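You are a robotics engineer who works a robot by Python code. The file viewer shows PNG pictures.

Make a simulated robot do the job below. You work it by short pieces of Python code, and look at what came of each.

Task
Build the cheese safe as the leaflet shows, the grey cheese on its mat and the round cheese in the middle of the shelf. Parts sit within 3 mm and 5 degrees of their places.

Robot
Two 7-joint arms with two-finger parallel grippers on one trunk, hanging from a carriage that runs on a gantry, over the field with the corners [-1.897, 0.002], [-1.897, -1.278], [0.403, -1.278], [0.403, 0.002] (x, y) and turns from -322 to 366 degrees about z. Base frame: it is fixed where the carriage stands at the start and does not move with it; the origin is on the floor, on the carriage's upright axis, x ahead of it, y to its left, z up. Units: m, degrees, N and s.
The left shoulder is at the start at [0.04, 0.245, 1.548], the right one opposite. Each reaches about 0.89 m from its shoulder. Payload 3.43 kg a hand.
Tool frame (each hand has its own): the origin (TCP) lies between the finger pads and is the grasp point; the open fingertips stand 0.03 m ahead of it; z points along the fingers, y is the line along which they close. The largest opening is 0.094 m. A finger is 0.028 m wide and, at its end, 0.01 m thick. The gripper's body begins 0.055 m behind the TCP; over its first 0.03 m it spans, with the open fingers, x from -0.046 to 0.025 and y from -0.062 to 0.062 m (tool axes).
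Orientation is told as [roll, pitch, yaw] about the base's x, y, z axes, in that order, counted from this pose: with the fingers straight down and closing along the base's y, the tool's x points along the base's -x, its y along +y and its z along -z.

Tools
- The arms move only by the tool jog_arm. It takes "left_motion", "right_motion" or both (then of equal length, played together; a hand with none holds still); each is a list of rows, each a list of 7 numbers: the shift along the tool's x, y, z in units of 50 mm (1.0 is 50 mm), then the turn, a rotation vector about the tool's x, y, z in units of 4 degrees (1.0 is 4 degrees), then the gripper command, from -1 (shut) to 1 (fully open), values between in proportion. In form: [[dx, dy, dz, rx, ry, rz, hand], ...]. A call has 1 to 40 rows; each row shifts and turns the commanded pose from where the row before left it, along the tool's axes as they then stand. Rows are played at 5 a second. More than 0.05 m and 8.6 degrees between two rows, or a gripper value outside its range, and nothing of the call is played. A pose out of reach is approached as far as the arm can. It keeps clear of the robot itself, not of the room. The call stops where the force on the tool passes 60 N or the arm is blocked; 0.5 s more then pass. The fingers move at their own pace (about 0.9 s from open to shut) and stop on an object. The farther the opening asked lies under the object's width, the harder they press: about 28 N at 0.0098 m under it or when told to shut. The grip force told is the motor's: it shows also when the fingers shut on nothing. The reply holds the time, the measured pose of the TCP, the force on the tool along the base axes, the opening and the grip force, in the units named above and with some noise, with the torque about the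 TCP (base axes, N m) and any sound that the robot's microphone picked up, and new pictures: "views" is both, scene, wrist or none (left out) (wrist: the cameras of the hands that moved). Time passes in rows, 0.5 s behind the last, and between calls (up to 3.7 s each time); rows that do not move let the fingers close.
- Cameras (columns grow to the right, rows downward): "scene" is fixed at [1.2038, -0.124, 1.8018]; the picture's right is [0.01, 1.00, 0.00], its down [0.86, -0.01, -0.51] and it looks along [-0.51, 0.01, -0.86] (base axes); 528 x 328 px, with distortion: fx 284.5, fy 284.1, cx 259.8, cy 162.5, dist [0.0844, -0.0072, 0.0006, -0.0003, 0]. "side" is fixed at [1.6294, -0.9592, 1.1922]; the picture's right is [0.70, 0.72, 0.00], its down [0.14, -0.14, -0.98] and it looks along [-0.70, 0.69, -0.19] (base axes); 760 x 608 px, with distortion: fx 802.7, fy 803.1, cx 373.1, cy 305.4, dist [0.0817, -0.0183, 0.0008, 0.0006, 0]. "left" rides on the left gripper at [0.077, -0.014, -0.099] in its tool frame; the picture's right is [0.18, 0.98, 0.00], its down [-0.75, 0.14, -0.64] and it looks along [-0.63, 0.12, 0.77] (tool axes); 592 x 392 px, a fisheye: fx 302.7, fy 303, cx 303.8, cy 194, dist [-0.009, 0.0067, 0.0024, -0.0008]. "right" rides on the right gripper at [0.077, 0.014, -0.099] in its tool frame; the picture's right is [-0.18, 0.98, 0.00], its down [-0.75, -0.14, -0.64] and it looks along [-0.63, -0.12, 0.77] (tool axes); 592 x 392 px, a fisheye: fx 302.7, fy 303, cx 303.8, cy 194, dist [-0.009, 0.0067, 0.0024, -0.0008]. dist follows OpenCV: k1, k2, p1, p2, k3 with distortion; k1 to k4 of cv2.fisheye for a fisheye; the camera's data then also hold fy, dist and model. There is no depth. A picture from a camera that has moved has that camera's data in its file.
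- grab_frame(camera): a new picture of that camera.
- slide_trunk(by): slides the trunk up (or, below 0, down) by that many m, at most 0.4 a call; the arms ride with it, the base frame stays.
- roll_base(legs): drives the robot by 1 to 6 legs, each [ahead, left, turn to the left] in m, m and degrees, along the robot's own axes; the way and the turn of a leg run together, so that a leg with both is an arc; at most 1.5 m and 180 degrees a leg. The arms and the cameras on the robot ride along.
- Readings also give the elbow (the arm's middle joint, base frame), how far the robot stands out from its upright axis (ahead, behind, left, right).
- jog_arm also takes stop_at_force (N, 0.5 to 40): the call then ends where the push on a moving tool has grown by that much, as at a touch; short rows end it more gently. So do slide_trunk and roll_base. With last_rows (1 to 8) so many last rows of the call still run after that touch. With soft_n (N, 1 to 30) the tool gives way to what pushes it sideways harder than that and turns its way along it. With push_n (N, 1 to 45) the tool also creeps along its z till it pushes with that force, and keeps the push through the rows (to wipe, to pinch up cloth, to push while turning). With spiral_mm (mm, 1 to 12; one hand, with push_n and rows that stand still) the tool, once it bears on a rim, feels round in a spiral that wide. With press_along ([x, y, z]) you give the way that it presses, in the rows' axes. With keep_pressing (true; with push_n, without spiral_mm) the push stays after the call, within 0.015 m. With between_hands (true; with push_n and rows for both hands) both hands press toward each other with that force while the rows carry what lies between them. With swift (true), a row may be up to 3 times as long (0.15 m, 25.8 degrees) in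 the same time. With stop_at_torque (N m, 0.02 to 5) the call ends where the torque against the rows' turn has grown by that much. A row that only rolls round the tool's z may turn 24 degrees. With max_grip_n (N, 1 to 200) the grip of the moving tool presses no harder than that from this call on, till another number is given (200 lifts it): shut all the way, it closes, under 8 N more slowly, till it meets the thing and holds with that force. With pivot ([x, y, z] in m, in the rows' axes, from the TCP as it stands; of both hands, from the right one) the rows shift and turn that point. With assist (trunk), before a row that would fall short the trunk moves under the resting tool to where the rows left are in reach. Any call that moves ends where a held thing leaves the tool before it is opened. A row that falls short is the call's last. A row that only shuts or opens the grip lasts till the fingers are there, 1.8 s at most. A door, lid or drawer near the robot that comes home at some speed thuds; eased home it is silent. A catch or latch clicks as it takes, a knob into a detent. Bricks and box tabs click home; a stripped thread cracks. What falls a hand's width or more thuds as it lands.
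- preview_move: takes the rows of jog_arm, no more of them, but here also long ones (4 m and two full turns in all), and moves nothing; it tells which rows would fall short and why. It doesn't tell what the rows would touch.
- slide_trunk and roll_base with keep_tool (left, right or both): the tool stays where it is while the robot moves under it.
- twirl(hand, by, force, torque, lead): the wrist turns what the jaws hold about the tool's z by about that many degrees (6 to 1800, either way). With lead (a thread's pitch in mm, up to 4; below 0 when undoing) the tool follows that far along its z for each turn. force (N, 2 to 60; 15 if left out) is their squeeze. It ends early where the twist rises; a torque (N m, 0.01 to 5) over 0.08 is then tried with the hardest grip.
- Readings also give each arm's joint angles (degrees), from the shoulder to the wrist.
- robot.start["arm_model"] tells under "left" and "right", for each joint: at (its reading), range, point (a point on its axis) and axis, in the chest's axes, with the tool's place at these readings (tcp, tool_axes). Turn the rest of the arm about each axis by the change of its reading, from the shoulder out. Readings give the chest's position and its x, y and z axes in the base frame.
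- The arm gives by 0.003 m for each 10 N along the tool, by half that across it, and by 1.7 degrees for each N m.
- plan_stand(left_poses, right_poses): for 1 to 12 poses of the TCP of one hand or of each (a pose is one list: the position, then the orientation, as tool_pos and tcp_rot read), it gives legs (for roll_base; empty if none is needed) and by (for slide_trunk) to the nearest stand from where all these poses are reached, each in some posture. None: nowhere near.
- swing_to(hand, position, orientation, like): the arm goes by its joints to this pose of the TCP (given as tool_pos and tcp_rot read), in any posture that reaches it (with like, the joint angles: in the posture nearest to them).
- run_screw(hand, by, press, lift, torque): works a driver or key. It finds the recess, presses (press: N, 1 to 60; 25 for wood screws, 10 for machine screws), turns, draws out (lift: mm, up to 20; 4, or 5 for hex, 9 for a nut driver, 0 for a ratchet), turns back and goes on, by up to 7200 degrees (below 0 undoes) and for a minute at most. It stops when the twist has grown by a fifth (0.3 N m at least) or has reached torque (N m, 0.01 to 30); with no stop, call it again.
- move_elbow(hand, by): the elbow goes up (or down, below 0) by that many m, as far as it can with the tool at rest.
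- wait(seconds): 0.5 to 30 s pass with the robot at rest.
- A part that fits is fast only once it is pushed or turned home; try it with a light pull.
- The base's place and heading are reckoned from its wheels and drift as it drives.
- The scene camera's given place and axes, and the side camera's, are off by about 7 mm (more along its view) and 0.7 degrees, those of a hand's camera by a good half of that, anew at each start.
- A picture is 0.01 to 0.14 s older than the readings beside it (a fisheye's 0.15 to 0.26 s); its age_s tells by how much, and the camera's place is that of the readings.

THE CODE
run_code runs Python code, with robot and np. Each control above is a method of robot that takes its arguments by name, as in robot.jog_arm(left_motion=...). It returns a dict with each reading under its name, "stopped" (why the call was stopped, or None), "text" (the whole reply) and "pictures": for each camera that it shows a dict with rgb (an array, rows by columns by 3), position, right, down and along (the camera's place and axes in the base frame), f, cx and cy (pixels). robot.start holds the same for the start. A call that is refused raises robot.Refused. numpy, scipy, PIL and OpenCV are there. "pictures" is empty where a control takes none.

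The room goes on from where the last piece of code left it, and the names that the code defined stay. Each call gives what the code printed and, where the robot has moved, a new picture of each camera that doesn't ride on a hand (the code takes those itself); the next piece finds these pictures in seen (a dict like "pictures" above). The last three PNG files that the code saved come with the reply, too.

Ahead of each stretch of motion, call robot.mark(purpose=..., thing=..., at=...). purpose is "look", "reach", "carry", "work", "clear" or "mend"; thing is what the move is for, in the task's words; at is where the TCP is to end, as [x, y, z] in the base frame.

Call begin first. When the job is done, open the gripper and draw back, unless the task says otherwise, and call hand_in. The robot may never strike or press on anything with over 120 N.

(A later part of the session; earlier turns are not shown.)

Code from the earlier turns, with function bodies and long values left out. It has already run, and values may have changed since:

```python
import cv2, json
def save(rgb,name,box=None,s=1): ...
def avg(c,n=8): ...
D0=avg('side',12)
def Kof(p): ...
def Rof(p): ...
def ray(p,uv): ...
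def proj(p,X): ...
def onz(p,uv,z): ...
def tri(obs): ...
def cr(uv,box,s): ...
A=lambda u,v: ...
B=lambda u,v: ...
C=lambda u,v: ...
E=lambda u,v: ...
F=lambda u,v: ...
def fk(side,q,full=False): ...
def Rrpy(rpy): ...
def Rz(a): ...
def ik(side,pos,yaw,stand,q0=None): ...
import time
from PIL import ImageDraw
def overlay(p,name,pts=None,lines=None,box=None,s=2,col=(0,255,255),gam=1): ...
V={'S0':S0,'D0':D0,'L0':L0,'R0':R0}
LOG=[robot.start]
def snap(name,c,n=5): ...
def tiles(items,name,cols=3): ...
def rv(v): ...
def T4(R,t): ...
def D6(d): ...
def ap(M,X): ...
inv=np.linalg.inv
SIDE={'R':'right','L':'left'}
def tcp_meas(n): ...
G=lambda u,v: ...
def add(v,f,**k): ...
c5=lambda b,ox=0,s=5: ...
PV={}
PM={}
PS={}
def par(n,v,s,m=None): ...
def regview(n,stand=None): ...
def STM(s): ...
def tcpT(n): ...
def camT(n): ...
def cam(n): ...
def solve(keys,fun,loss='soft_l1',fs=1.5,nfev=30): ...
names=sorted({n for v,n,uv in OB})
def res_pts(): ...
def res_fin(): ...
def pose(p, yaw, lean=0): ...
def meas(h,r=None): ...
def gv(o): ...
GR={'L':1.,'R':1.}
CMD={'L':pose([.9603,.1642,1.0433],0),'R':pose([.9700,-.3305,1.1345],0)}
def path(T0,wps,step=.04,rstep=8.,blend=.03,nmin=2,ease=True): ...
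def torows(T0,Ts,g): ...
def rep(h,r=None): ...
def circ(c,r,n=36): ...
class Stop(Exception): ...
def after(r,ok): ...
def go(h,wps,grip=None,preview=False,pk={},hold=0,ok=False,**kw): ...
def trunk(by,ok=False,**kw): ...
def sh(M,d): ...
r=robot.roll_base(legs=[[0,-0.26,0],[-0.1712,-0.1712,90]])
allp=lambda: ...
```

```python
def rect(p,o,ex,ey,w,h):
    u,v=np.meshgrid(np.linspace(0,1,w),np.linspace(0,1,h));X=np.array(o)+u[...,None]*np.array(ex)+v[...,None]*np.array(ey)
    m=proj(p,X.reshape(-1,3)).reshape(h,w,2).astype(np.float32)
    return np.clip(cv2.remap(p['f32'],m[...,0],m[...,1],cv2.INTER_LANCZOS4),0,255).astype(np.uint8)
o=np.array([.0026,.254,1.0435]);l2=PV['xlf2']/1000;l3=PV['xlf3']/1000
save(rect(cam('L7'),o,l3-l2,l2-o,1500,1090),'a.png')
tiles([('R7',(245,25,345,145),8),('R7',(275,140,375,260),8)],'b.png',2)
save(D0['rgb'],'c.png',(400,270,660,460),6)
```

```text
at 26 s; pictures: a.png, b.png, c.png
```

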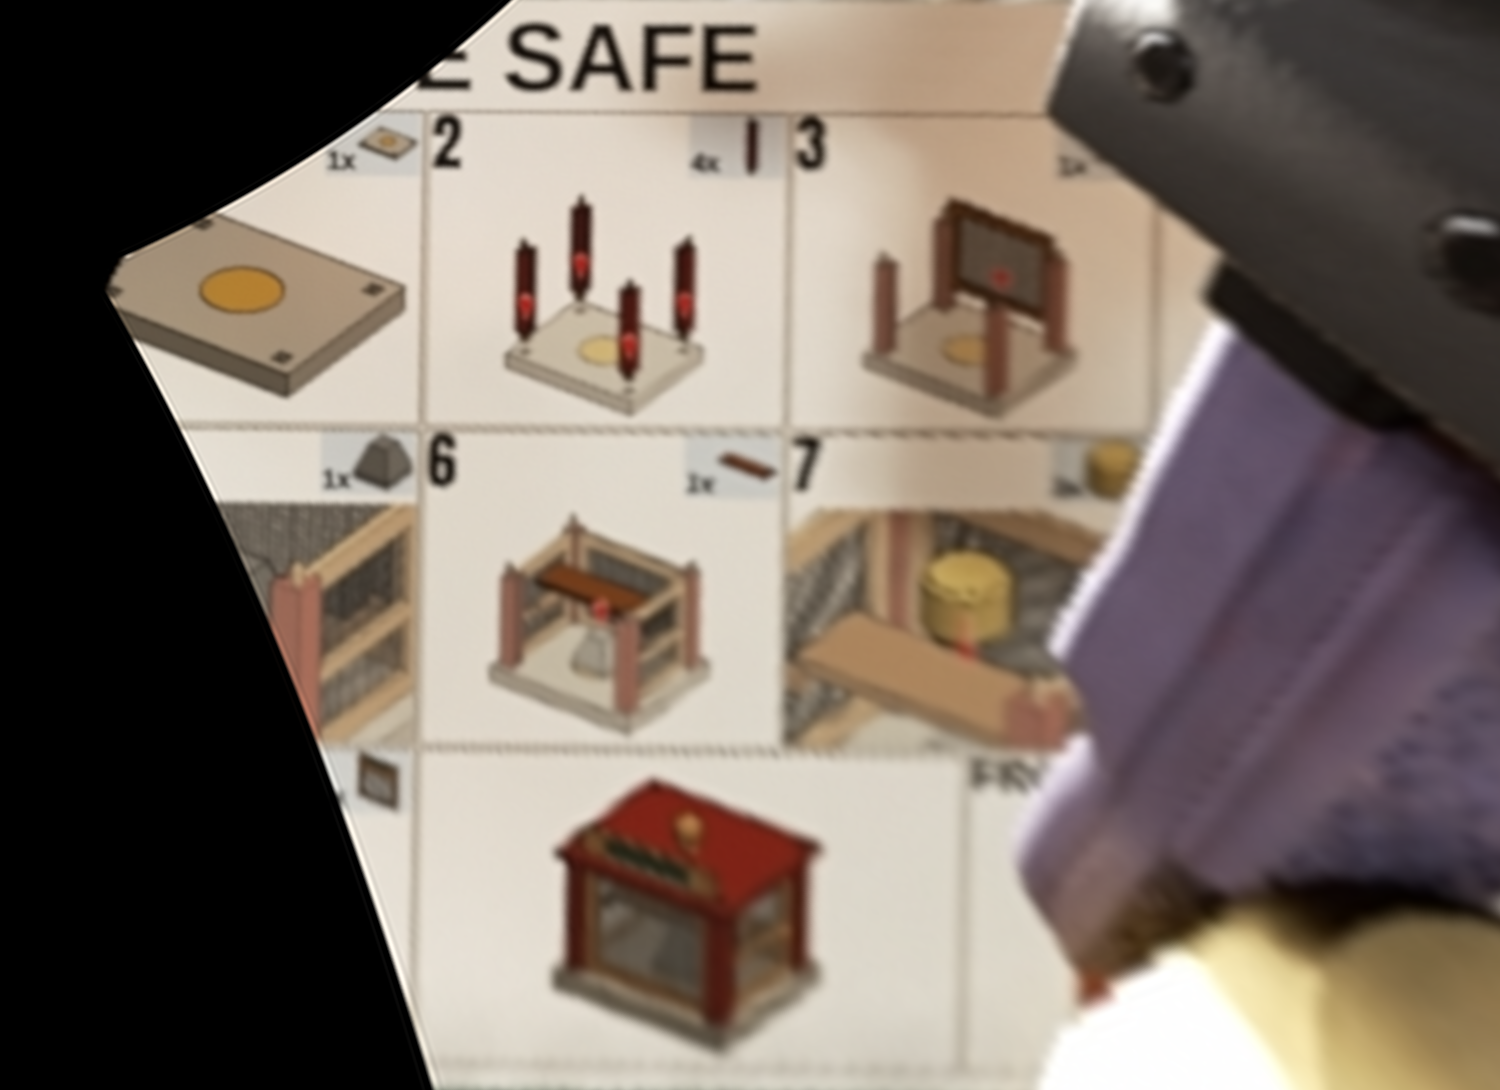

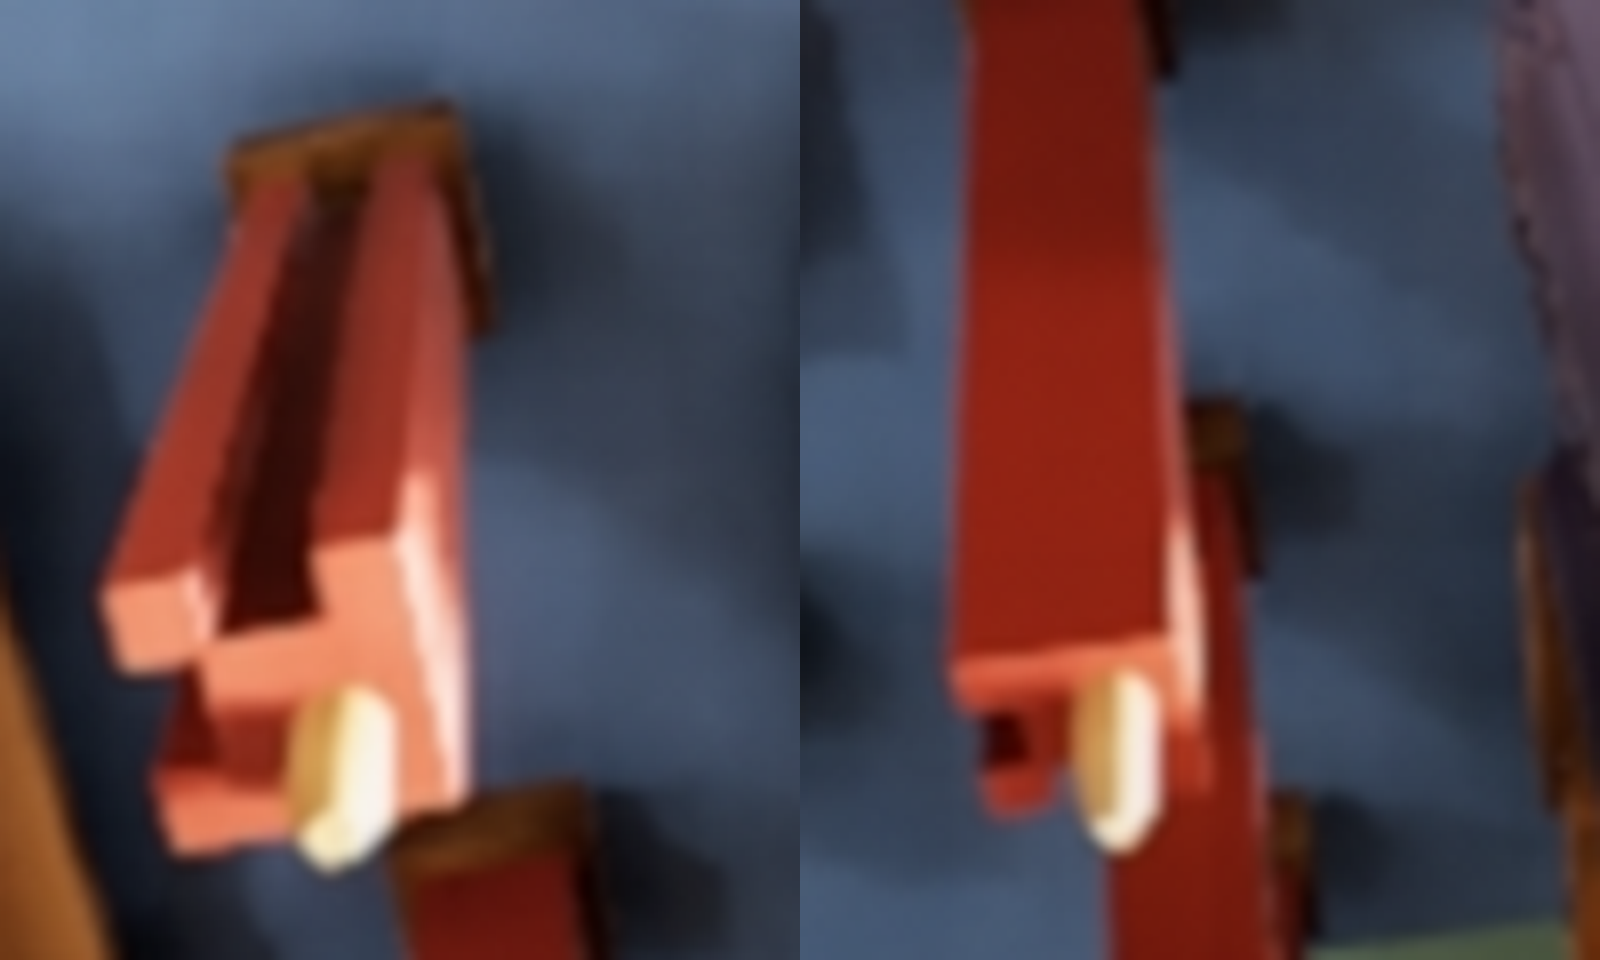

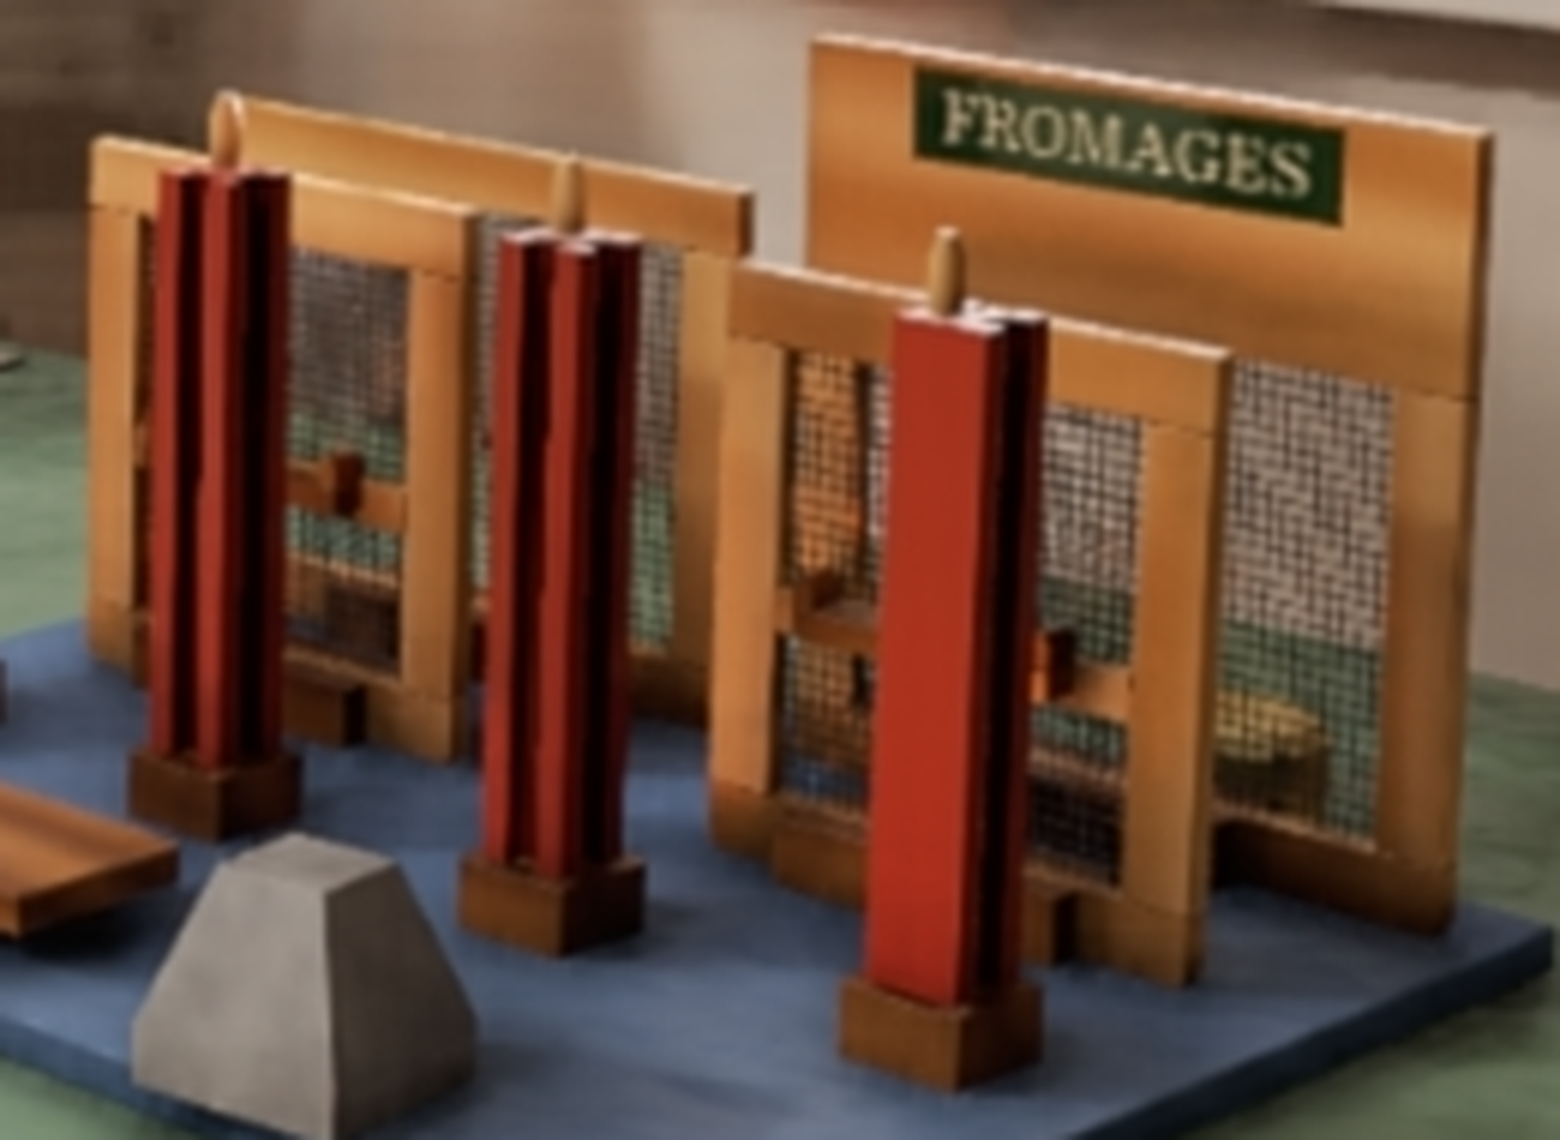

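```python
add('R7',G,tMM=(346,92),shMM=(366,115),shPP=(536,360),bkM=(987,70),bkP=(930,446),p1=(573,262),p2=(630,489),sAM=(790,134))
add('L7',G,r3=(482,97),h1=(426,260),c4=(342,403),h3=(499,451),c1=(409,228))
sd=solve(list(PV),lambda:np.r_[res_pts(),res_fin()])
for k in ['camL','camR','st1','st2','xp1','xp2','xp3','xp4','xh1','xh2','xh3','xh4']: print(k,PV[k].round(1),sd[k].round(1))
from scipy.spatial import ConvexHull,cKDTree
from scipy.ndimage import map_coordinates,gaussian_filter1d
def loop(P): P=np.array(P,float);return np.stack([P,np.roll(P,-1,0)],1)
SQ=np.array([[1,1],[-1,1],[-1,-1],[1,-1.]])
def rectp(a,b,z,c=(0,0)): return np.c_[SQ*[a,b]+c,np.full(4,z)]
def boxv(x0,x1,y0,y1,z0,z1): return np.array([[x,y,z] for x in(x0,x1) for y in(y0,y1) for z in(z0,z1)],float)
def prism(P0,P1,bot=True): return np.concatenate([loop(P1),np.stack([P0,P1],1)]+([loop(P0)] if bot else []))
def sil(c,r,z0,z1,cp):
    d=cp[:2]-c;D=max(np.linalg.norm(d),r*1.01);a=np.arctan2(d[1],d[0]);b=np.arccos(r/D)
    return np.array([[[c[0]+r*np.cos(a+s*b),c[1]+r*np.sin(a+s*b),z] for z in(z0,z1)] for s in(-1,1)])
def g_post(d,cp):
    w,H,g,gd,p,pr=d;i=-w+gd
    P=np.array([[w,w],[-w,w],[-w,g],[i,g],[i,-g],[-w,-g],[-w,-w],[-g,-w],[-g,i],[g,i],[g,-w],[w,-w]]);P0=np.c_[P,np.zeros(12)];P1=np.c_[P,np.full(12,H)]
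    return np.concatenate([loop(P1),np.stack([P0,P1],1)[[0,1,2,5,6,7,10,11]],loop(P0)[[0,1,5,6,10,11]],sil(np.array([p,p]),pr,H+2,H+11,cp)])
def o_post(d):
    w,H,g,gd,p,pr=d;i=-w+gd
    return [boxv(i,w,i,w,0,H),boxv(-w,w,g,w,0,H),boxv(g,w,-w,w,0,H),boxv(-w,-g+.3,-w,-g+.3,0,H),np.r_[circ([p,p,H],pr,10),circ([p,p,H+18],pr,10)]]
def g_base(d,cp):
    a,b,t,hu,hv,hs,mr=d
    return np.concatenate([prism(rectp(a,b,-t),rectp(a,b,0),False)]+[loop(rectp(hs,hs,0,s*[hu,hv])) for s in SQ]+[loop(circ([0,0,0],mr,24))])
def o_base(d): return [boxv(-d[0],d[0],-d[1],d[1],-d[2],0)]
def g_panel(d,cp):
    a,t,H,f,ft=d
    win=[loop([[-a+f,y,f],[a-f,y,f],[a-f,y,H-ft],[-a+f,y,H-ft]]) for y in(-t,t)]
    return np.concatenate([prism(rectp(a,t,10),rectp(a,t,H),False)]+win)
def o_panel(d):
    a,t,H,f,ft=d;return [boxv(-a,a,-.8,.8,0,H),boxv(-a,-a+f,-t,t,0,H),boxv(a-f,a,-t,t,0,H),boxv(-a,a,-t,t,0,f),boxv(-a,a,-t,t,H-ft,H)]
def g_box(d,cp): return prism(rectp(d[0],d[1],-d[2]),rectp(d[0],d[1],0),False)
def g_shelf(d,cp): return prism(rectp(d[0],d[1],-d[2]),rectp(d[0],d[1],0),True)
def g_grey(d,cp):
    a,h,b,H=d;return np.concatenate([prism(rectp(a,a,0),rectp(a,a,h))[4:],prism(rectp(a,a,h),rectp(b,b,H))])
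def o_grey(d): a,h,b,H=d;return [np.r_[rectp(a,a,0),rectp(a,a,h),rectp(b,b,H)]]
def g_roof(d,cp):
    a,b,t,hu,hv,hr,sa,sb,sv=d
    return np.concatenate([prism(rectp(a,b,-t),rectp(a,b,0),True)]+[loop(circ([s[0]*hu,s[1]*hv,0],hr,8)) for s in SQ]+[loop(rectp(sa,sb,0,(0,-sv)))])
def o_roof(d): return o_base(d)+[np.r_[circ([0,0,0],9,8),circ([0,0,12],17,10),circ([0,0,38],17,10)]]
def g_round(d,cp):
    r,h,r1,H=d;return np.concatenate([loop(circ([0,0,H],r1,24)),loop(circ([0,0,h],r,24)),sil(np.zeros(2),r,6,h,cp)])
def o_round(d): r,h,r1,H=d;return [np.r_[circ([0,0,0],r,24),circ([0,0,h],r,24),circ([0,0,H],r1,24)]]
KIND={'post':(g_post,o_post),'base':(g_base,o_base),'side':(g_panel,o_panel),'back':(g_panel,o_panel),'door':(g_panel,o_panel),'tray':(g_box,o_base),'shelf':(g_shelf,o_base),'grey':(g_grey,o_grey),'roof':(g_roof,o_roof),'round':(g_round,o_round),'blk':(g_box,o_base)}
par('dpost',[12,154,4.8,7,5,3.2],[1,4,1,1,1,.5]);par('dbase',[122,97,26,100,75,6,38],[3,3,.5,2,2,1,2])
par('dside',[67.5,4,151,18,18],[2,1,.5,2,2]);par('dback',[92.5,4,151,18,18],[2,1,.5,2,2]);par('ddoor',[92.5,4,196,18,62],[2,1,.5,2,3])
par('dtray',[209,158,10],[3,3,.5]);par('dshelf',[93,27,9],[3,2,2]);par('dgrey',[28,14,13,55],[3,3,3,3]);par('droof',[122,97,10,105,80,4,94,5,75],[3,3,2,2,2,1,2,1,2]);par('dround',[25,28,21,33],[1,2,2,.5]);par('dblk',[16,16,18],[2,2,.5])
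OBJ={}  # pose key -> (kind, hand or None)
def newobj(k,kind,M=None,xyz=None,yaw=0,hand=None,s=(10,10,10,1,1,100)):
    if M is None: M=T4(Rz(yaw),np.array(xyz)/1000)
    OBJ[k]=(kind,hand,M);par(k,np.zeros(6),s)
def objT(k,v=None):
    kind,hand,M=OBJ[k];M=M@D6(PV[k])
    if hand and v: M=tcpT(V[v]['hv'][hand])@M
    return M
def show(k,M=None):
    M=objT(k) if M is None else M;print(k,(M[:3,3]*1000).round(2),'yaw %.2f'%np.degrees(np.arctan2(M[1,0],M[0,0])),'tilt',np.degrees(M[:2,2]).round(2))
X=lambda *n:np.mean([PV['x'+k] for k in n],0)
ang=lambda a,b:np.degrees(np.arctan2(*(X(b)-X(a))[[1,0]]))
newobj('tray','tray',xyz=X('tMM','tMP','tPM','tPP'),yaw=ang('tMM','tPM'))
newobj('base','base',xyz=X('h1','h2','h3','h4'),yaw=ang('h1','h4'))
for i,y in zip('1234',[0,90,90,180]):
    c=X('p'+i)-Rz(y-2)@[5,5,172];newobj('post'+i,'post',xyz=c,yaw=y-2,s=(10,10,10,5,5,100));newobj('blk'+i,'blk',xyz=c,yaw=-2)
for k,kind,n,H in [('sA','side','sA',151),('sB','side','sB',151),('back','back','bk',151),('door','door','dr',196)]:
    newobj(k,kind,xyz=X(n+'M',n+'P')-[0,0,H],yaw=-1.9,s=(10,10,10,20,2,100))
newobj('shelf','shelf',xyz=X('shMM','shPP'),yaw=-1.9)
gp=tri([(cam('S0'),A(173,722)),(cam('D0'),C(625,612))])[0]*1000
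newobj('grey','grey',xyz=gp-[0,0,55],yaw=4)
newobj('roof','roof',xyz=X('r1','r2','r3','r4'),yaw=ang('r2','r1'))
newobj('round','round',xyz=X('rc')-[0,0,32],s=(10,10,10,1,1,.1))
STATE={k:k for k in OBJ}
for n in V:
    V[n]['objs']=[k for k in OBJ if k!='round' or int(n[1:])<4];V[n]['hv']={h:h+n[1:] for h in 'LR'}
V['S0']['rd']=V['D0']['rd']=robot.start
BODY={'R':np.array([(0,600),(175,575),(450,575),(700,555),(900,520),(1040,492),(1184,560),(1184,784),(0,784)])/2,'L':np.array([(0,784),(100,740),(185,545),(255,415),(450,445),(700,475),(965,497),(1020,620),(1100,784)])/2}
def hulls(v):
    out=[];p=V[v]
    for k in p['objs']:
        M=objT(k,v)
        for P in KIND[OBJ[k][0]][1](PV['d'+OBJ[k][0]]): out.append(ap(M,P/1000))
    for k in ['sA','sB','back','door']: out.append(ap(objT(k),boxv(-42,42,-14,14,0,17)/1000))
    rd=p['rd']
    for h in 'LR':
        own=v[0]==h;M=tcpT(v) if own else STM(p['stand'])@meas(h,rd);o=rd[SIDE[h]+'_opening']*500
        for s in(-1,1):
            out.append(ap(M,boxv(-15.5,15.5,s*(o-.2),s*(o+12.5),-5,31.5)/1000));out.append(ap(M,boxv(-16.5,16.5,s*(o-2.5),s*(o+22),-60,5)/1000))
            out.append(ap(M,boxv(-18,18,s*(o-2.5),s*(o+26),-70,-42)/1000))
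        if not own:
            out.append(ap(M,boxv(-52,32,-68,68,-240,-52)/1000));out.append(ap(M,boxv(0,110,-40,40,-150,-75)/1000))
            Cm=T4(np.array(rd['chest axes']).T,rd['chest position']);J=ap(Cm,fk(SIDE[h],rd[SIDE[h]+'_joint angles'],True)[2])
            ball=np.r_[boxv(-1,1,-1,1,-1,1)*.045,np.eye(3)*.078,-np.eye(3)*.078]
            for a,b in[(1,3),(3,4),(4,5)]: out.append(np.r_[J[a]+ball,J[b]+ball])
            if h=='L' and 0.04<rd['left_opening']<.055: out.append(ap(M,boxv(-32,32,-26,26,-3,44)/1000))
        elif h=='L' and 0.04<rd['left_opening']<.055 and not any(OBJ[k][1]=='L' for k in p['objs']): out.append(ap(M,boxv(-30,33,-26,26,-3,42)/1000))
    return [np.unique(ConvexHull(P).equations.round(7),axis=0) for P in out]
def visible(o,Xw,Hs):
    d=Xw-o;L=np.linalg.norm(d,axis=1);vis=np.ones(len(Xw),bool)
    for E in Hs:
        a=E[:,:3]@o+E[:,3]+1.2e-4;b=d@E[:,:3].T
        with np.errstate(all='ignore'): t=-a/b
        t0=np.where(b<0,t,-np.inf).max(1);t1=np.where(b>0,t,np.inf).min(1)
        vis&=~((np.maximum(t0,0)<np.minimum(t1,1)))
    return vis
def pj(p,c):
    d=p['dist']
    if p['model']=='fisheye':
        r=np.hypot(c[:,0],c[:,1])+1e-12;th=np.arctan2(r,c[:,2]);t2=th*th;k=th*(1+t2*(d[0]+t2*(d[1]+t2*(d[2]+t2*d[3]))))/r;x=c[:,0]*k;y=c[:,1]*k
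    else:
        x0=c[:,0]/c[:,2];y0=c[:,1]/c[:,2];r2=x0**2+y0**2;k=1+d[0]*r2+d[1]*r2**2
        x=x0*k+2*d[2]*x0*y0+d[3]*(r2+2*x0**2); y=y0*k+d[2]*(r2+2*y0**2)+2*d[3]*x0*y0
    return np.stack([x*p['f']+p['cx'],y*p['fy']+p['cy']],1)
def samples(v,sp=3.):
    p=V[v];Cm=camT(v);Hs=hulls(v);h,w=p['rgb'].shape[:2];out={}
    mask=np.ones((h,w),np.uint8)
    if v[0] in 'LR':
        cv2.fillPoly(mask,[BODY[v[0]].astype(np.int32)],0);yy,xx=np.mgrid[:h,:w];mask[np.hypot(xx-303.8,yy-194)>322]=0
    for k in p['objs']:
        M=objT(k,v);Q=inv(Cm)@M;cp=inv(Q)[:3,3]*1000;Eg=KIND[OBJ[k][0]][0](PV['d'+OBJ[k][0]],cp)/1000
        ln=np.linalg.norm(pj(p,ap(Q,Eg[:,0]))-pj(p,ap(Q,Eg[:,1])),axis=1);n=np.clip((ln/sp).round(),1,60).astype(int)
        ei=np.repeat(np.arange(len(Eg)),n);t=np.concatenate([(np.arange(m)+.5)/m for m in n])
        Xl=Eg[ei,0]+t[:,None]*(Eg[ei,1]-Eg[ei,0]);c=ap(Q,Xl);uv=pj(p,c);tg=pj(p,ap(Q,Xl+1e-3*(Eg[ei,1]-Eg[ei,0])))-uv;tg/=np.linalg.norm(tg,axis=1)[:,None]+1e-12
        ok=(c[:,2]>.25*np.linalg.norm(c,axis=1))&(uv[:,0]>3)&(uv[:,0]<w-4)&(uv[:,1]>3)&(uv[:,1]<h-4)
        ok[ok]=mask[uv[ok,1].astype(int),uv[ok,0].astype(int)]>0
        if ok.any(): ok[ok]=visible(Cm[:3,3],ap(M,Xl[ok]),Hs)
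        if ok.any(): out[k]=dict(ei=ei[ok],t=t[ok],uv=uv[ok],tg=tg[ok],cp=cp,ln=ln[ei[ok]])
    return out
MS={}
def measure(v,R=2.5,only=None,gmin=5):
    p=V[v];S=samples(v);MS[v]={}
    if not S: return
    Sd=samples(v,1.);auv=np.concatenate([s['uv'] for s in Sd.values()]);atg=np.concatenate([s['tg'] for s in Sd.values()]);tree=cKDTree(auv)
    ss=np.arange(-R-1,R+1.01,.25)
    for k,s in S.items():
        if only and k not in only: continue
        nr=s['tg'][:,::-1]*[1,-1];P=s['uv'][:,None,None]+nr[:,None,None]*ss[None,:,None,None]+s['tg'][:,None,None]*np.array([-1,0,1.])[None,None,:,None]
        I=np.stack([map_coordinates(p['f32'][...,c],[P[...,1],P[...,0]],order=1,mode='nearest').mean(2) for c in range(3)],-1)
        g=np.linalg.norm(gaussian_filter1d(I,2.4,axis=1,order=1,mode='nearest'),axis=2)*4
        pk=np.zeros_like(g,bool);pk[:,1:-1]=(g[:,1:-1]>=g[:,:-2])&(g[:,1:-1]>g[:,2:]);pk[:,abs(ss)>R]=False
        sc=g*pk*np.exp(-.5*(ss/(R*.7))**2);j=np.clip(sc.argmax(1),1,len(ss)-2);i=np.arange(len(j))
        a,b,c=g[i,j-1],g[i,j],g[i,j+1];off=ss[j]+.125*(a-c)/(a-2*b+c-1e-9)
        ok=(sc[i,j]>0)&(b>gmin)&(s['ln']>1.5);wt=np.minimum(1,b/18)
        for m,nb in enumerate(tree.query_ball_point(s['uv'],3.)):
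            d=auv[nb]-s['uv'][m];dn=abs(d@nr[m]);near=(abs(atg[nb]@s['tg'][m])>.9)&(dn>.35)&(abs(d@s['tg'][m])<1.2)
            if near.any(): wt[m]*=.3
        if ok.sum()>2:
            cnt=np.bincount(s['ei'][ok])[s['ei'][ok]]
            MS[v][k]=dict(ei=s['ei'][ok],t=s['t'][ok],uv=(s['uv']+nr*off[:,None])[ok],nr=nr[ok],cp=s['cp'],w=wt[ok]/np.sqrt(1+cnt/3))
def eres(v,k,Ci=None,M=None,Xl=None):
    m=MS[v][k]
    if Xl is None: Xl=eloc(v,k)
    Q=(inv(camT(v)) if Ci is None else Ci)@(objT(k,v) if M is None else M)
    return ((pj(V[v],ap(Q,Xl))-m['uv'])*m['nr']).sum(1)
def eloc(v,k):
    m=MS[v][k];Eg=KIND[OBJ[k][0]][0](PV['d'+OBJ[k][0]],m['cp'])[m['ei']]/1000;return Eg[:,0]+m['t'][:,None]*(Eg[:,1]-Eg[:,0])
def vdeps(v): return ['cam'+v[0]]+(['v'+v,'st%d'%V[v]['stand']] if v[0] in 'LR' else [])
EXTRA={}
def gn(views,fixed=(),it=2,sig=.25,cs=.5):
    global COV,IX
    keys=[k for k in PV if k[0]!='x' and k not in fixed];ix=np.r_[0,np.cumsum([len(PV[k]) for k in keys])];IX={k:np.arange(ix[i],ix[i+1]) for i,k in enumerate(keys)}
    for _ in range(it):
        s=np.concatenate([PS[k] for k in keys]);Hh=np.diag(1/s**2);g=np.concatenate([PV[k]-PM[k] for k in keys])/s**2
        def acc(f,deps,wf):
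            r=f(None);J=[];id=[]
            for d in dict.fromkeys(deps):
                if d not in IX: continue
                for j in range(len(PV[d])):
                    PV[d][j]+=.01;J.append((f(d)-r)/.01);PV[d][j]-=.01
                id+=list(IX[d])
            if not id: return
            J=np.array(J);w=wf(r);Hh[np.ix_(id,id)]+=(J*w)@J.T;g[id]+=(J*w)@r
        for v in views:
            Ci=inv(camT(v));vd=vdeps(v)
            for k,m in MS.get(v,{}).items():
                Xl=eloc(v,k);M=objT(k,v);dk='d'+OBJ[k][0];hd=OBJ[k][1];od=[k]+(vdeps(V[v]['hv'][hd])[1:] if hd else [])
                acc(lambda d:eres(v,k,None if d in vd else Ci,None if d in od else M,None if d==dk else Xl),vd+od+[dk],lambda r:(m['w']/sig)**2/(1+(r/cs)**2))
        for f,deps in EXTRA.values(): acc(lambda d:f(),deps,lambda r:1/np.sqrt(1+(r/2)**2))
        COV=inv(Hh);dx=-COV@g
        for k in keys: PV[k]=PV[k]+dx[IX[k]]
def sdv(k): return np.sqrt(np.diag(COV)[IX[k]]).round(2)
EXTRA['fin']=(res_fin,['fin','camL','camR','camD','vL0','vR0','vL1','vR1','st1'])
def draw(v,name=None,box=None,s=2,gam=1):
    im=overlay(V[v],None,box=box,s=s,gam=gam);d=ImageDraw.Draw(im);b=np.array(box[:2] if box else (0,0))
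    for k,m in samples(v,2.).items():
        for (u,w),t in zip((m['uv']+.5-b)*s-.5,m['tg']): d.line([u-t[0]*s*.3,w-t[1]*s*.3,u+t[0]*s*.3,w+t[1]*s*.3],fill=(0,255,255))
    if name: im.save(name)
    return im
draw('R7','a.png',(150,0,520,300),4);draw('D0','b.png',(90,260,680,500),2.7);draw('S0','c.png',(210,40,370,315),4)
```

```text
camL [-0.2  3.3 -0.9  2.1  4.2  3.2] [0.4 0.5 0.8 2.1 2.  1.7]
camR [ 0.5 -4.1 15.6 -4.9  1.7 -0.6] [0.4 0.5 0.8 2.5 2.2 1.6]
st1 [-0.5 -0.9  0.6] [1.1 1.2 2.3]
st2 [-1.2  0.3 -1.9] [1.1 0.9 2.8]
xp1 [741.6 -51.3 980.4] [0.9 0.8 0.9]
xp2 [844.4 -55.4 979.6] [1.3 1.  0.9]
xp3 [955.2 -60.4 979.7] [1.3 1.3 0.9]
xp4 [1065.2  -72.9  980.1] [1.4 1.4 0.9]
xh1 [352.8 -80.4 805.3] [1.5 1.4 1.4]
xh2 [409.4  58.3 804.6] [3.5 2.8 2. ]
xh3 [596.6 -19.4 806. ] [1.  0.9 1.1]
xh4 [ 538.3 -157.8  805.1] [1.2 1.2 1.2]
at 26 s; pictures: a.png, b.png, c.png
```

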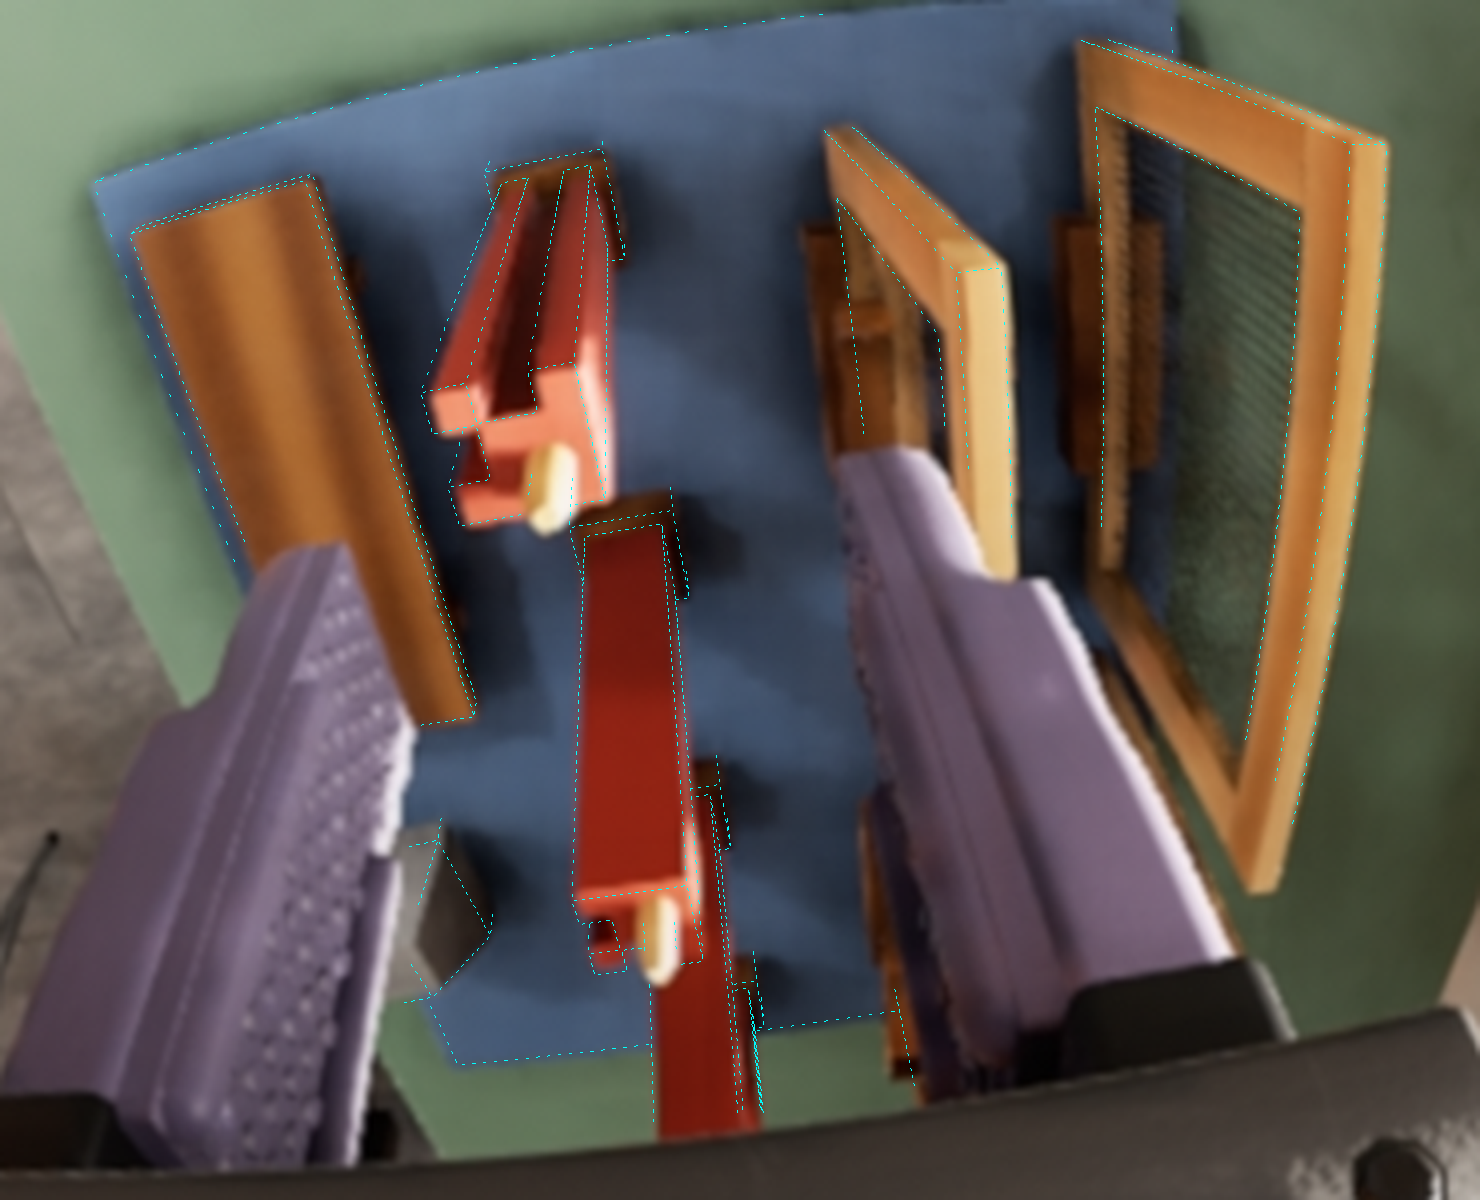

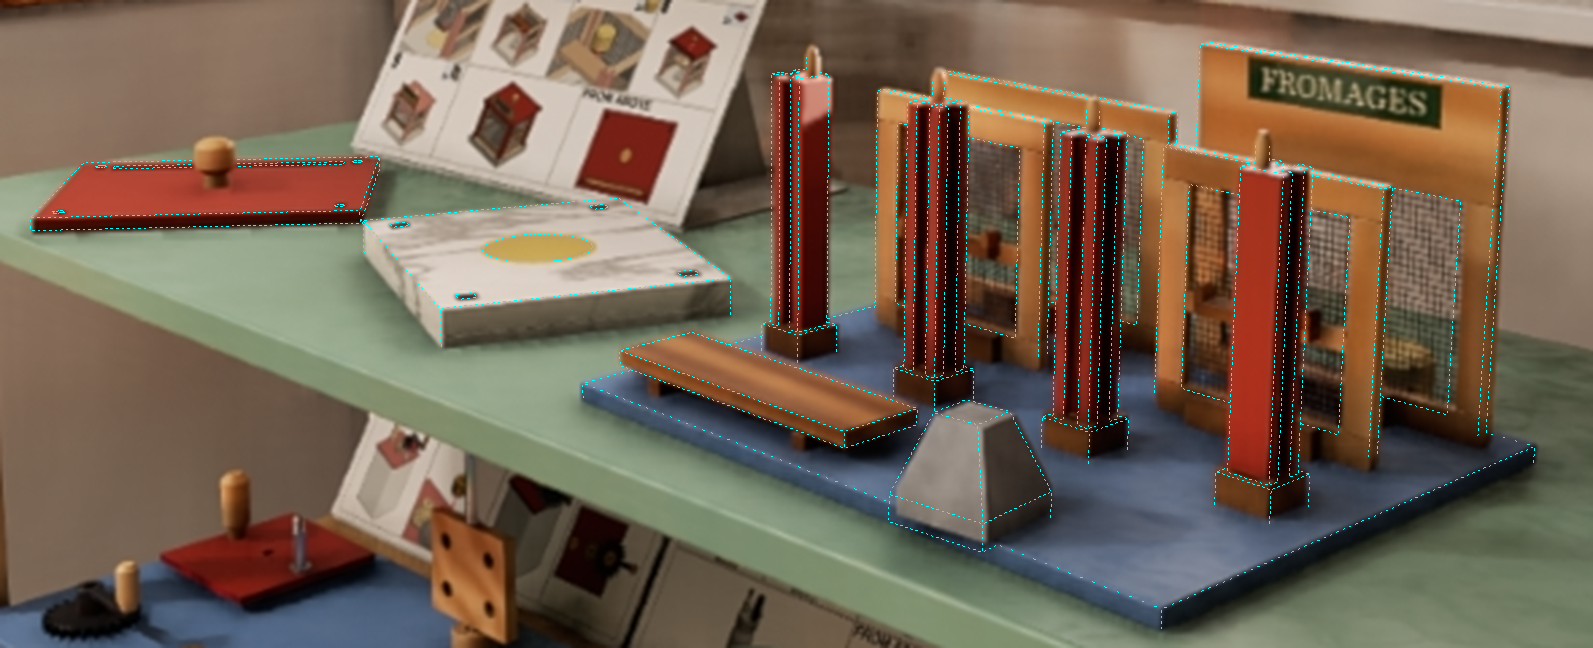

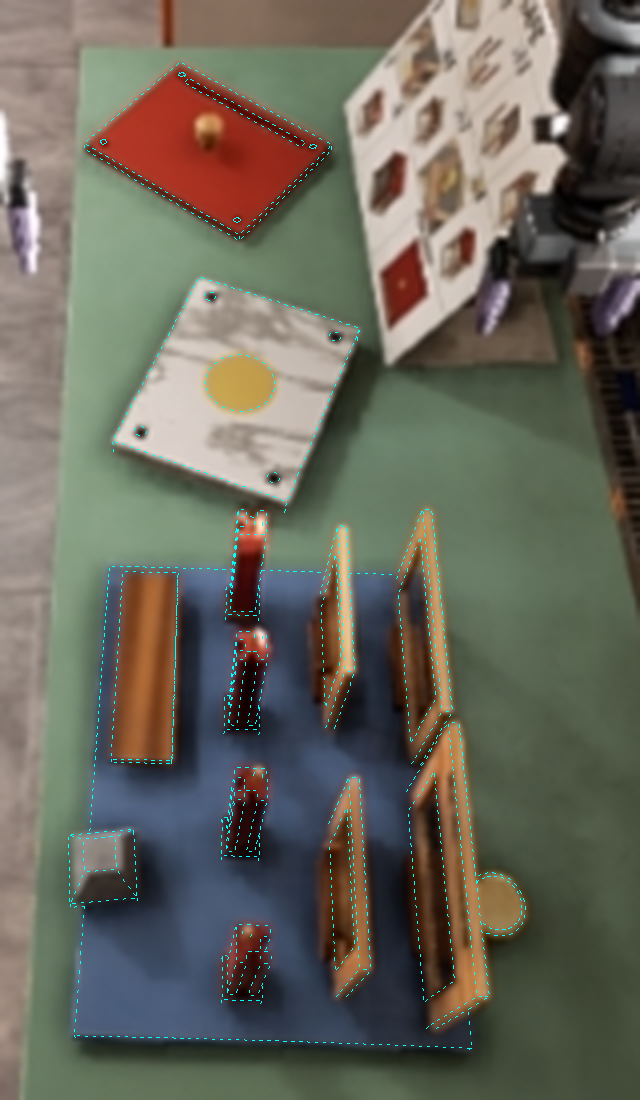

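```python
Z=lambda k:objT(k)[2,3]*1000
for k in['dside','dback','ddoor']: PS[k][2]=3
PS['dblk'][2]=3;PV['dblk'][:2]=15
EXTRA['z']=(lambda:np.array([Z(k)-Z('tray') for k in['sA','sB','back','door','grey']]+[Z('post'+i)-Z('blk'+i) for i in'1234']+[Z('blk'+i)-PV['dblk'][2]-Z('tray') for i in '1234']+[PV['dblk'][0]-PV['dblk'][1]])/.15,['tray','sA','sB','back','door','grey','dblk']+[a+i for a in('post','blk') for i in'1234'])
VW=['S0','D0','L0','R0','L1','R1','L2','L3','R3','L4','L5','L6','R7','L7']
t0=time.time()
for R in[4,3,2,1.5]:
    for v in VW: measure(v,R if v[0] in 'LR' else min(R,2))
    gn(VW,cs=R/3);print(time.time()-t0)
def stats(vs):
    for v in vs:
        print(v,{k:(len(m['t']),round(float(np.median(abs(eres(v,k)))),2)) for k,m in MS[v].items()},PV['v'+v].round(1) if v[0] in'LR' else '')
stats(VW)
for k in PV:
    if k[:3]=='cam' or k[:2]=='st' or k=='fin' or (k[0]=='d' and k!='door'): print(k,PV[k].round(2),sdv(k))
for k in OBJ: show(k)
draw('R7','a.png',(150,0,520,300),4);draw('L1','b.png',(0,0,330,230),4);draw('L2','c.png',(0,0,420,250),3.5)
```

```text
2.346508741378784
4.684013366699219
7.014102935791016
9.40917706489563
S0 {'tray': (92, 0.2), 'base': (104, 0.11), 'post1': (46, 0.29), 'blk1': (9, 0.2), 'post2': (44, 0.35), 'blk2': (11, 0.22), 'post3': (39, 0.32), 'blk3': (8, 0.28), 'post4': (36, 0.34), 'blk4': (9, 0.3), 'sA': (61, 0.28), 'sB': (67, 0.32), 'back': (86, 0.33), 'door': (106, 0.16), 'shelf': (63, 0.33), 'grey': (48, 0.27), 'roof': (102, 0.23), 'round': (34, 0.58)} 
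D0 {'tray': (129, 0.28), 'base': (167, 0.22), 'post1': (178, 0.27), 'blk1': (24, 0.31), 'post2': (252, 0.13), 'blk2': (23, 0.16), 'post3': (268, 0.18), 'blk3': (23, 0.16), 'post4': (217, 0.17), 'blk4': (25, 0.24), 'sA': (182, 0.18), 'sB': (215, 0.19), 'back': (94, 0.46), 'door': (216, 0.35), 'shelf': (122, 0.18), 'grey': (88, 0.26), 'roof': (196, 0.2)} 
L0 {'tray': (68, 0.24), 'base': (97, 0.1), 'post1': (94, 0.24), 'blk1': (15, 0.31), 'back': (22, 0.21), 'shelf': (54, 0.09)} [ 0.3 -0.  -0.3  0.4  0.3  1.2]
R0 {'tray': (124, 0.21), 'base': (80, 0.15), 'post1': (50, 0.3), 'blk1': (13, 1.06), 'post4': (10, 0.23), 'blk4': (8, 0.64), 'sA': (83, 0.13), 'back': (131, 0.14), 'shelf': (69, 0.55), 'grey': (70, 0.37)} [-0.4 -0.2  0.2 -0.6 -0.3 -0.3]
L1 {'tray': (62, 0.28), 'post3': (144, 0.17), 'blk3': (25, 0.36), 'post4': (159, 0.22), 'blk4': (4, 0.47), 'sB': (136, 0.09), 'door': (201, 0.24), 'grey': (52, 0.5), 'round': (80, 0.18)} [ 0.4 -0.2 -0.2 -0.1  1.6  0.8]
R1 {'tray': (38, 0.44), 'post3': (161, 0.15), 'blk3': (22, 0.23), 'post4': (106, 0.21), 'blk4': (17, 0.23), 'sB': (176, 0.2), 'door': (20, 0.21), 'grey': (100, 0.3)} [ 0.7 -0.5 -0.  -0.5  0.5  0.5]
L2 {'tray': (74, 0.21), 'base': (70, 0.13), 'post1': (57, 0.31), 'post3': (31, 0.31), 'post4': (29, 0.14), 'sA': (130, 0.19), 'sB': (92, 0.12), 'back': (309, 0.15), 'door': (229, 0.15), 'grey': (28, 0.25), 'round': (91, 0.15)} [-0.1 -0.8 -0.  -1.6 -1.6 -2.6]
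L3 {'tray': (47, 0.51), 'post1': (43, 0.45), 'sA': (44, 0.8), 'back': (172, 0.18), 'door': (40, 0.17), 'round': (145, 0.24)} [ 0.5 -0.6  0.6  0.5 -0.  -0. ]
R3 {'tray': (24, 0.27), 'post3': (81, 0.2), 'blk3': (34, 0.34), 'post4': (87, 0.19), 'blk4': (29, 0.21), 'sB': (16, 0.07), 'grey': (131, 0.18)} [-0.1  0.1  0.3  0.1 -0.1  0.1]
L4 {'tray': (29, 0.85), 'sA': (5, 0.24), 'back': (167, 0.19)} [ 0.3  1.1 -0.2 -0.4 -0.   0.1]
L5 {'tray': (53, 0.22), 'base': (94, 0.15), 'sA': (47, 0.17), 'back': (212, 0.18), 'door': (38, 0.1)} [ 0.5  0.3  0.1 -0.2  0.2  0.1]
L6 {'tray': (72, 0.21), 'base': (157, 0.15), 'post1': (19, 0.31), 'sA': (80, 0.14), 'back': (212, 0.18), 'door': (62, 0.16), 'shelf': (3, 0.32)} [-0.6  1.  -0.3  1.5  0.1  0.2]
R7 {'tray': (101, 0.16), 'post1': (161, 0.21), 'blk1': (26, 0.45), 'post2': (141, 0.39), 'blk2': (22, 0.23), 'post3': (67, 0.48), 'blk3': (13, 0.15), 'post4': (42, 0.34), 'blk4': (13, 0.22), 'sA': (99, 0.21), 'sB': (11, 1.58), 'back': (235, 0.13), 'shelf': (157, 0.71), 'grey': (47, 0.28)} [ 0.4 -0.2  0.1  1.1 -0.2 -0.2]
L7 {'base': (14, 0.14), 'roof': (73, 0.06)} [-0.4  0.2 -0.2 -0.2 -0.5 -0.2]
camS [ 4.93 -1.88 -4.75 -3.71 14.31 -9.66] [1.86 1.41 1.31 1.15 1.6  1.59]
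camD [ 3.31  3.14  7.71 -4.4  -0.89 -1.79] [1.77 0.9  1.45 0.58 1.23 0.59]
camL [-0.65  3.5  -1.03  4.23  8.4  -0.48] [0.23 0.37 0.54 0.74 0.94 0.85]
camR [ 0.48 -3.6  16.09 -0.58  1.62 -0.89] [0.22 0.37 0.55 0.89 1.08 0.97]
st0 [ 0. -0. -0.] [0.01 0.01 0.01]
st1 [-0.96  0.36 -0.13] [0.7  0.72 1.12]
fin [13.86 47.75 29.99] [0.12 0.16 0.48]
st2 [-1.01  0.17  1.99] [0.8  0.76 1.48]
dpost [ 11.81 151.49   4.45   5.74   4.14   4.12] [0.03 0.22 0.04 0.08 0.07 0.06]
dbase [122.31  96.96  26.   100.14  74.73   6.99  39.4 ] [0.22 0.14 0.5  0.23 0.14 0.08 0.11]
dside [ 67.83   3.92 150.96  17.93  17.6 ] [0.1  0.05 0.21 0.1  0.13]
dback [ 92.81   3.84 150.48  17.86  17.64] [0.13 0.05 0.22 0.09 0.11]
ddoor [ 92.89   4.09 195.79  17.79  62.45] [0.13 0.07 0.32 0.12 0.25]
dtray [209.41 160.01  10.  ] [0.22 0.17 0.5 ]
dshelf [93.09 27.48  8.76] [0.18 0.13 0.24]
dgrey [26.93 13.63 13.94 50.53] [0.08 0.34 0.08 0.2 ]
droof [121.77  96.33  11.01 103.74  78.71   4.61  93.94   5.26  75.01] [0.31 0.88 0.42 0.39 0.92 0.15 1.95 0.95 1.69]
dround [25.41 28.27 21.33 32.99] [0.06 0.5  0.06 0.48]
dblk [15.82 15.48 18.25] [0.07 0.07 0.17]
tray [903.2  -36.53 790.77] yaw -2.02 tilt [-0.02 -0.01]
base [475.3  -49.78 805.91] yaw -22.65 tilt [ 0.01 -0.01]
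post1 [737.03 -55.25 809.15] yaw -2.22 tilt [ 0.1  -0.07]
blk1 [737.36 -55.6  809.07] yaw -2.83 tilt [-0.  0.]
post2 [847.19 -59.2  808.92] yaw 87.96 tilt [-0.08 -0.11]
blk2 [847.35 -59.52 808.94] yaw -2.22 tilt [0. 0.]
post3 [957.46 -63.47 809.08] yaw 87.65 tilt [-0.05  0.05]
blk3 [957.33 -63.38 809.04] yaw -2.32 tilt [-0.    0.01]
post4 [1067.17  -67.14  809.02] yaw 178.03 tilt [0.01 0.  ]
blk4 [1067.35  -67.23  809.04] yaw -3.15 tilt [-0.  0.]
sA [795.35  22.48 790.7 ] yaw -1.98 tilt [-0.03 -0.02]
sB [1015.1    14.57  790.79] yaw -2.08 tilt [-0.04 -0.01]
back [802.88  96.68 790.95] yaw -2.00 tilt [0.01 0.16]
door [1012.82   89.28  790.89] yaw -2.04 tilt [-0.13 -1.39]
shelf [ 799.08 -147.9   810.85] yaw -2.07 tilt [ 0.01 -0.01]
grey [ 979.16 -179.1   791.01] yaw 3.73 tilt [0.02 0.03]
roof [ 97.32 -78.13 791.36] yaw -127.75 tilt [-0.01 -0.01]
round [1014.05  145.4   780.41] yaw -0.00 tilt [0.   0.02]
at 26 s; pictures: a.png, b.png, c.png
```

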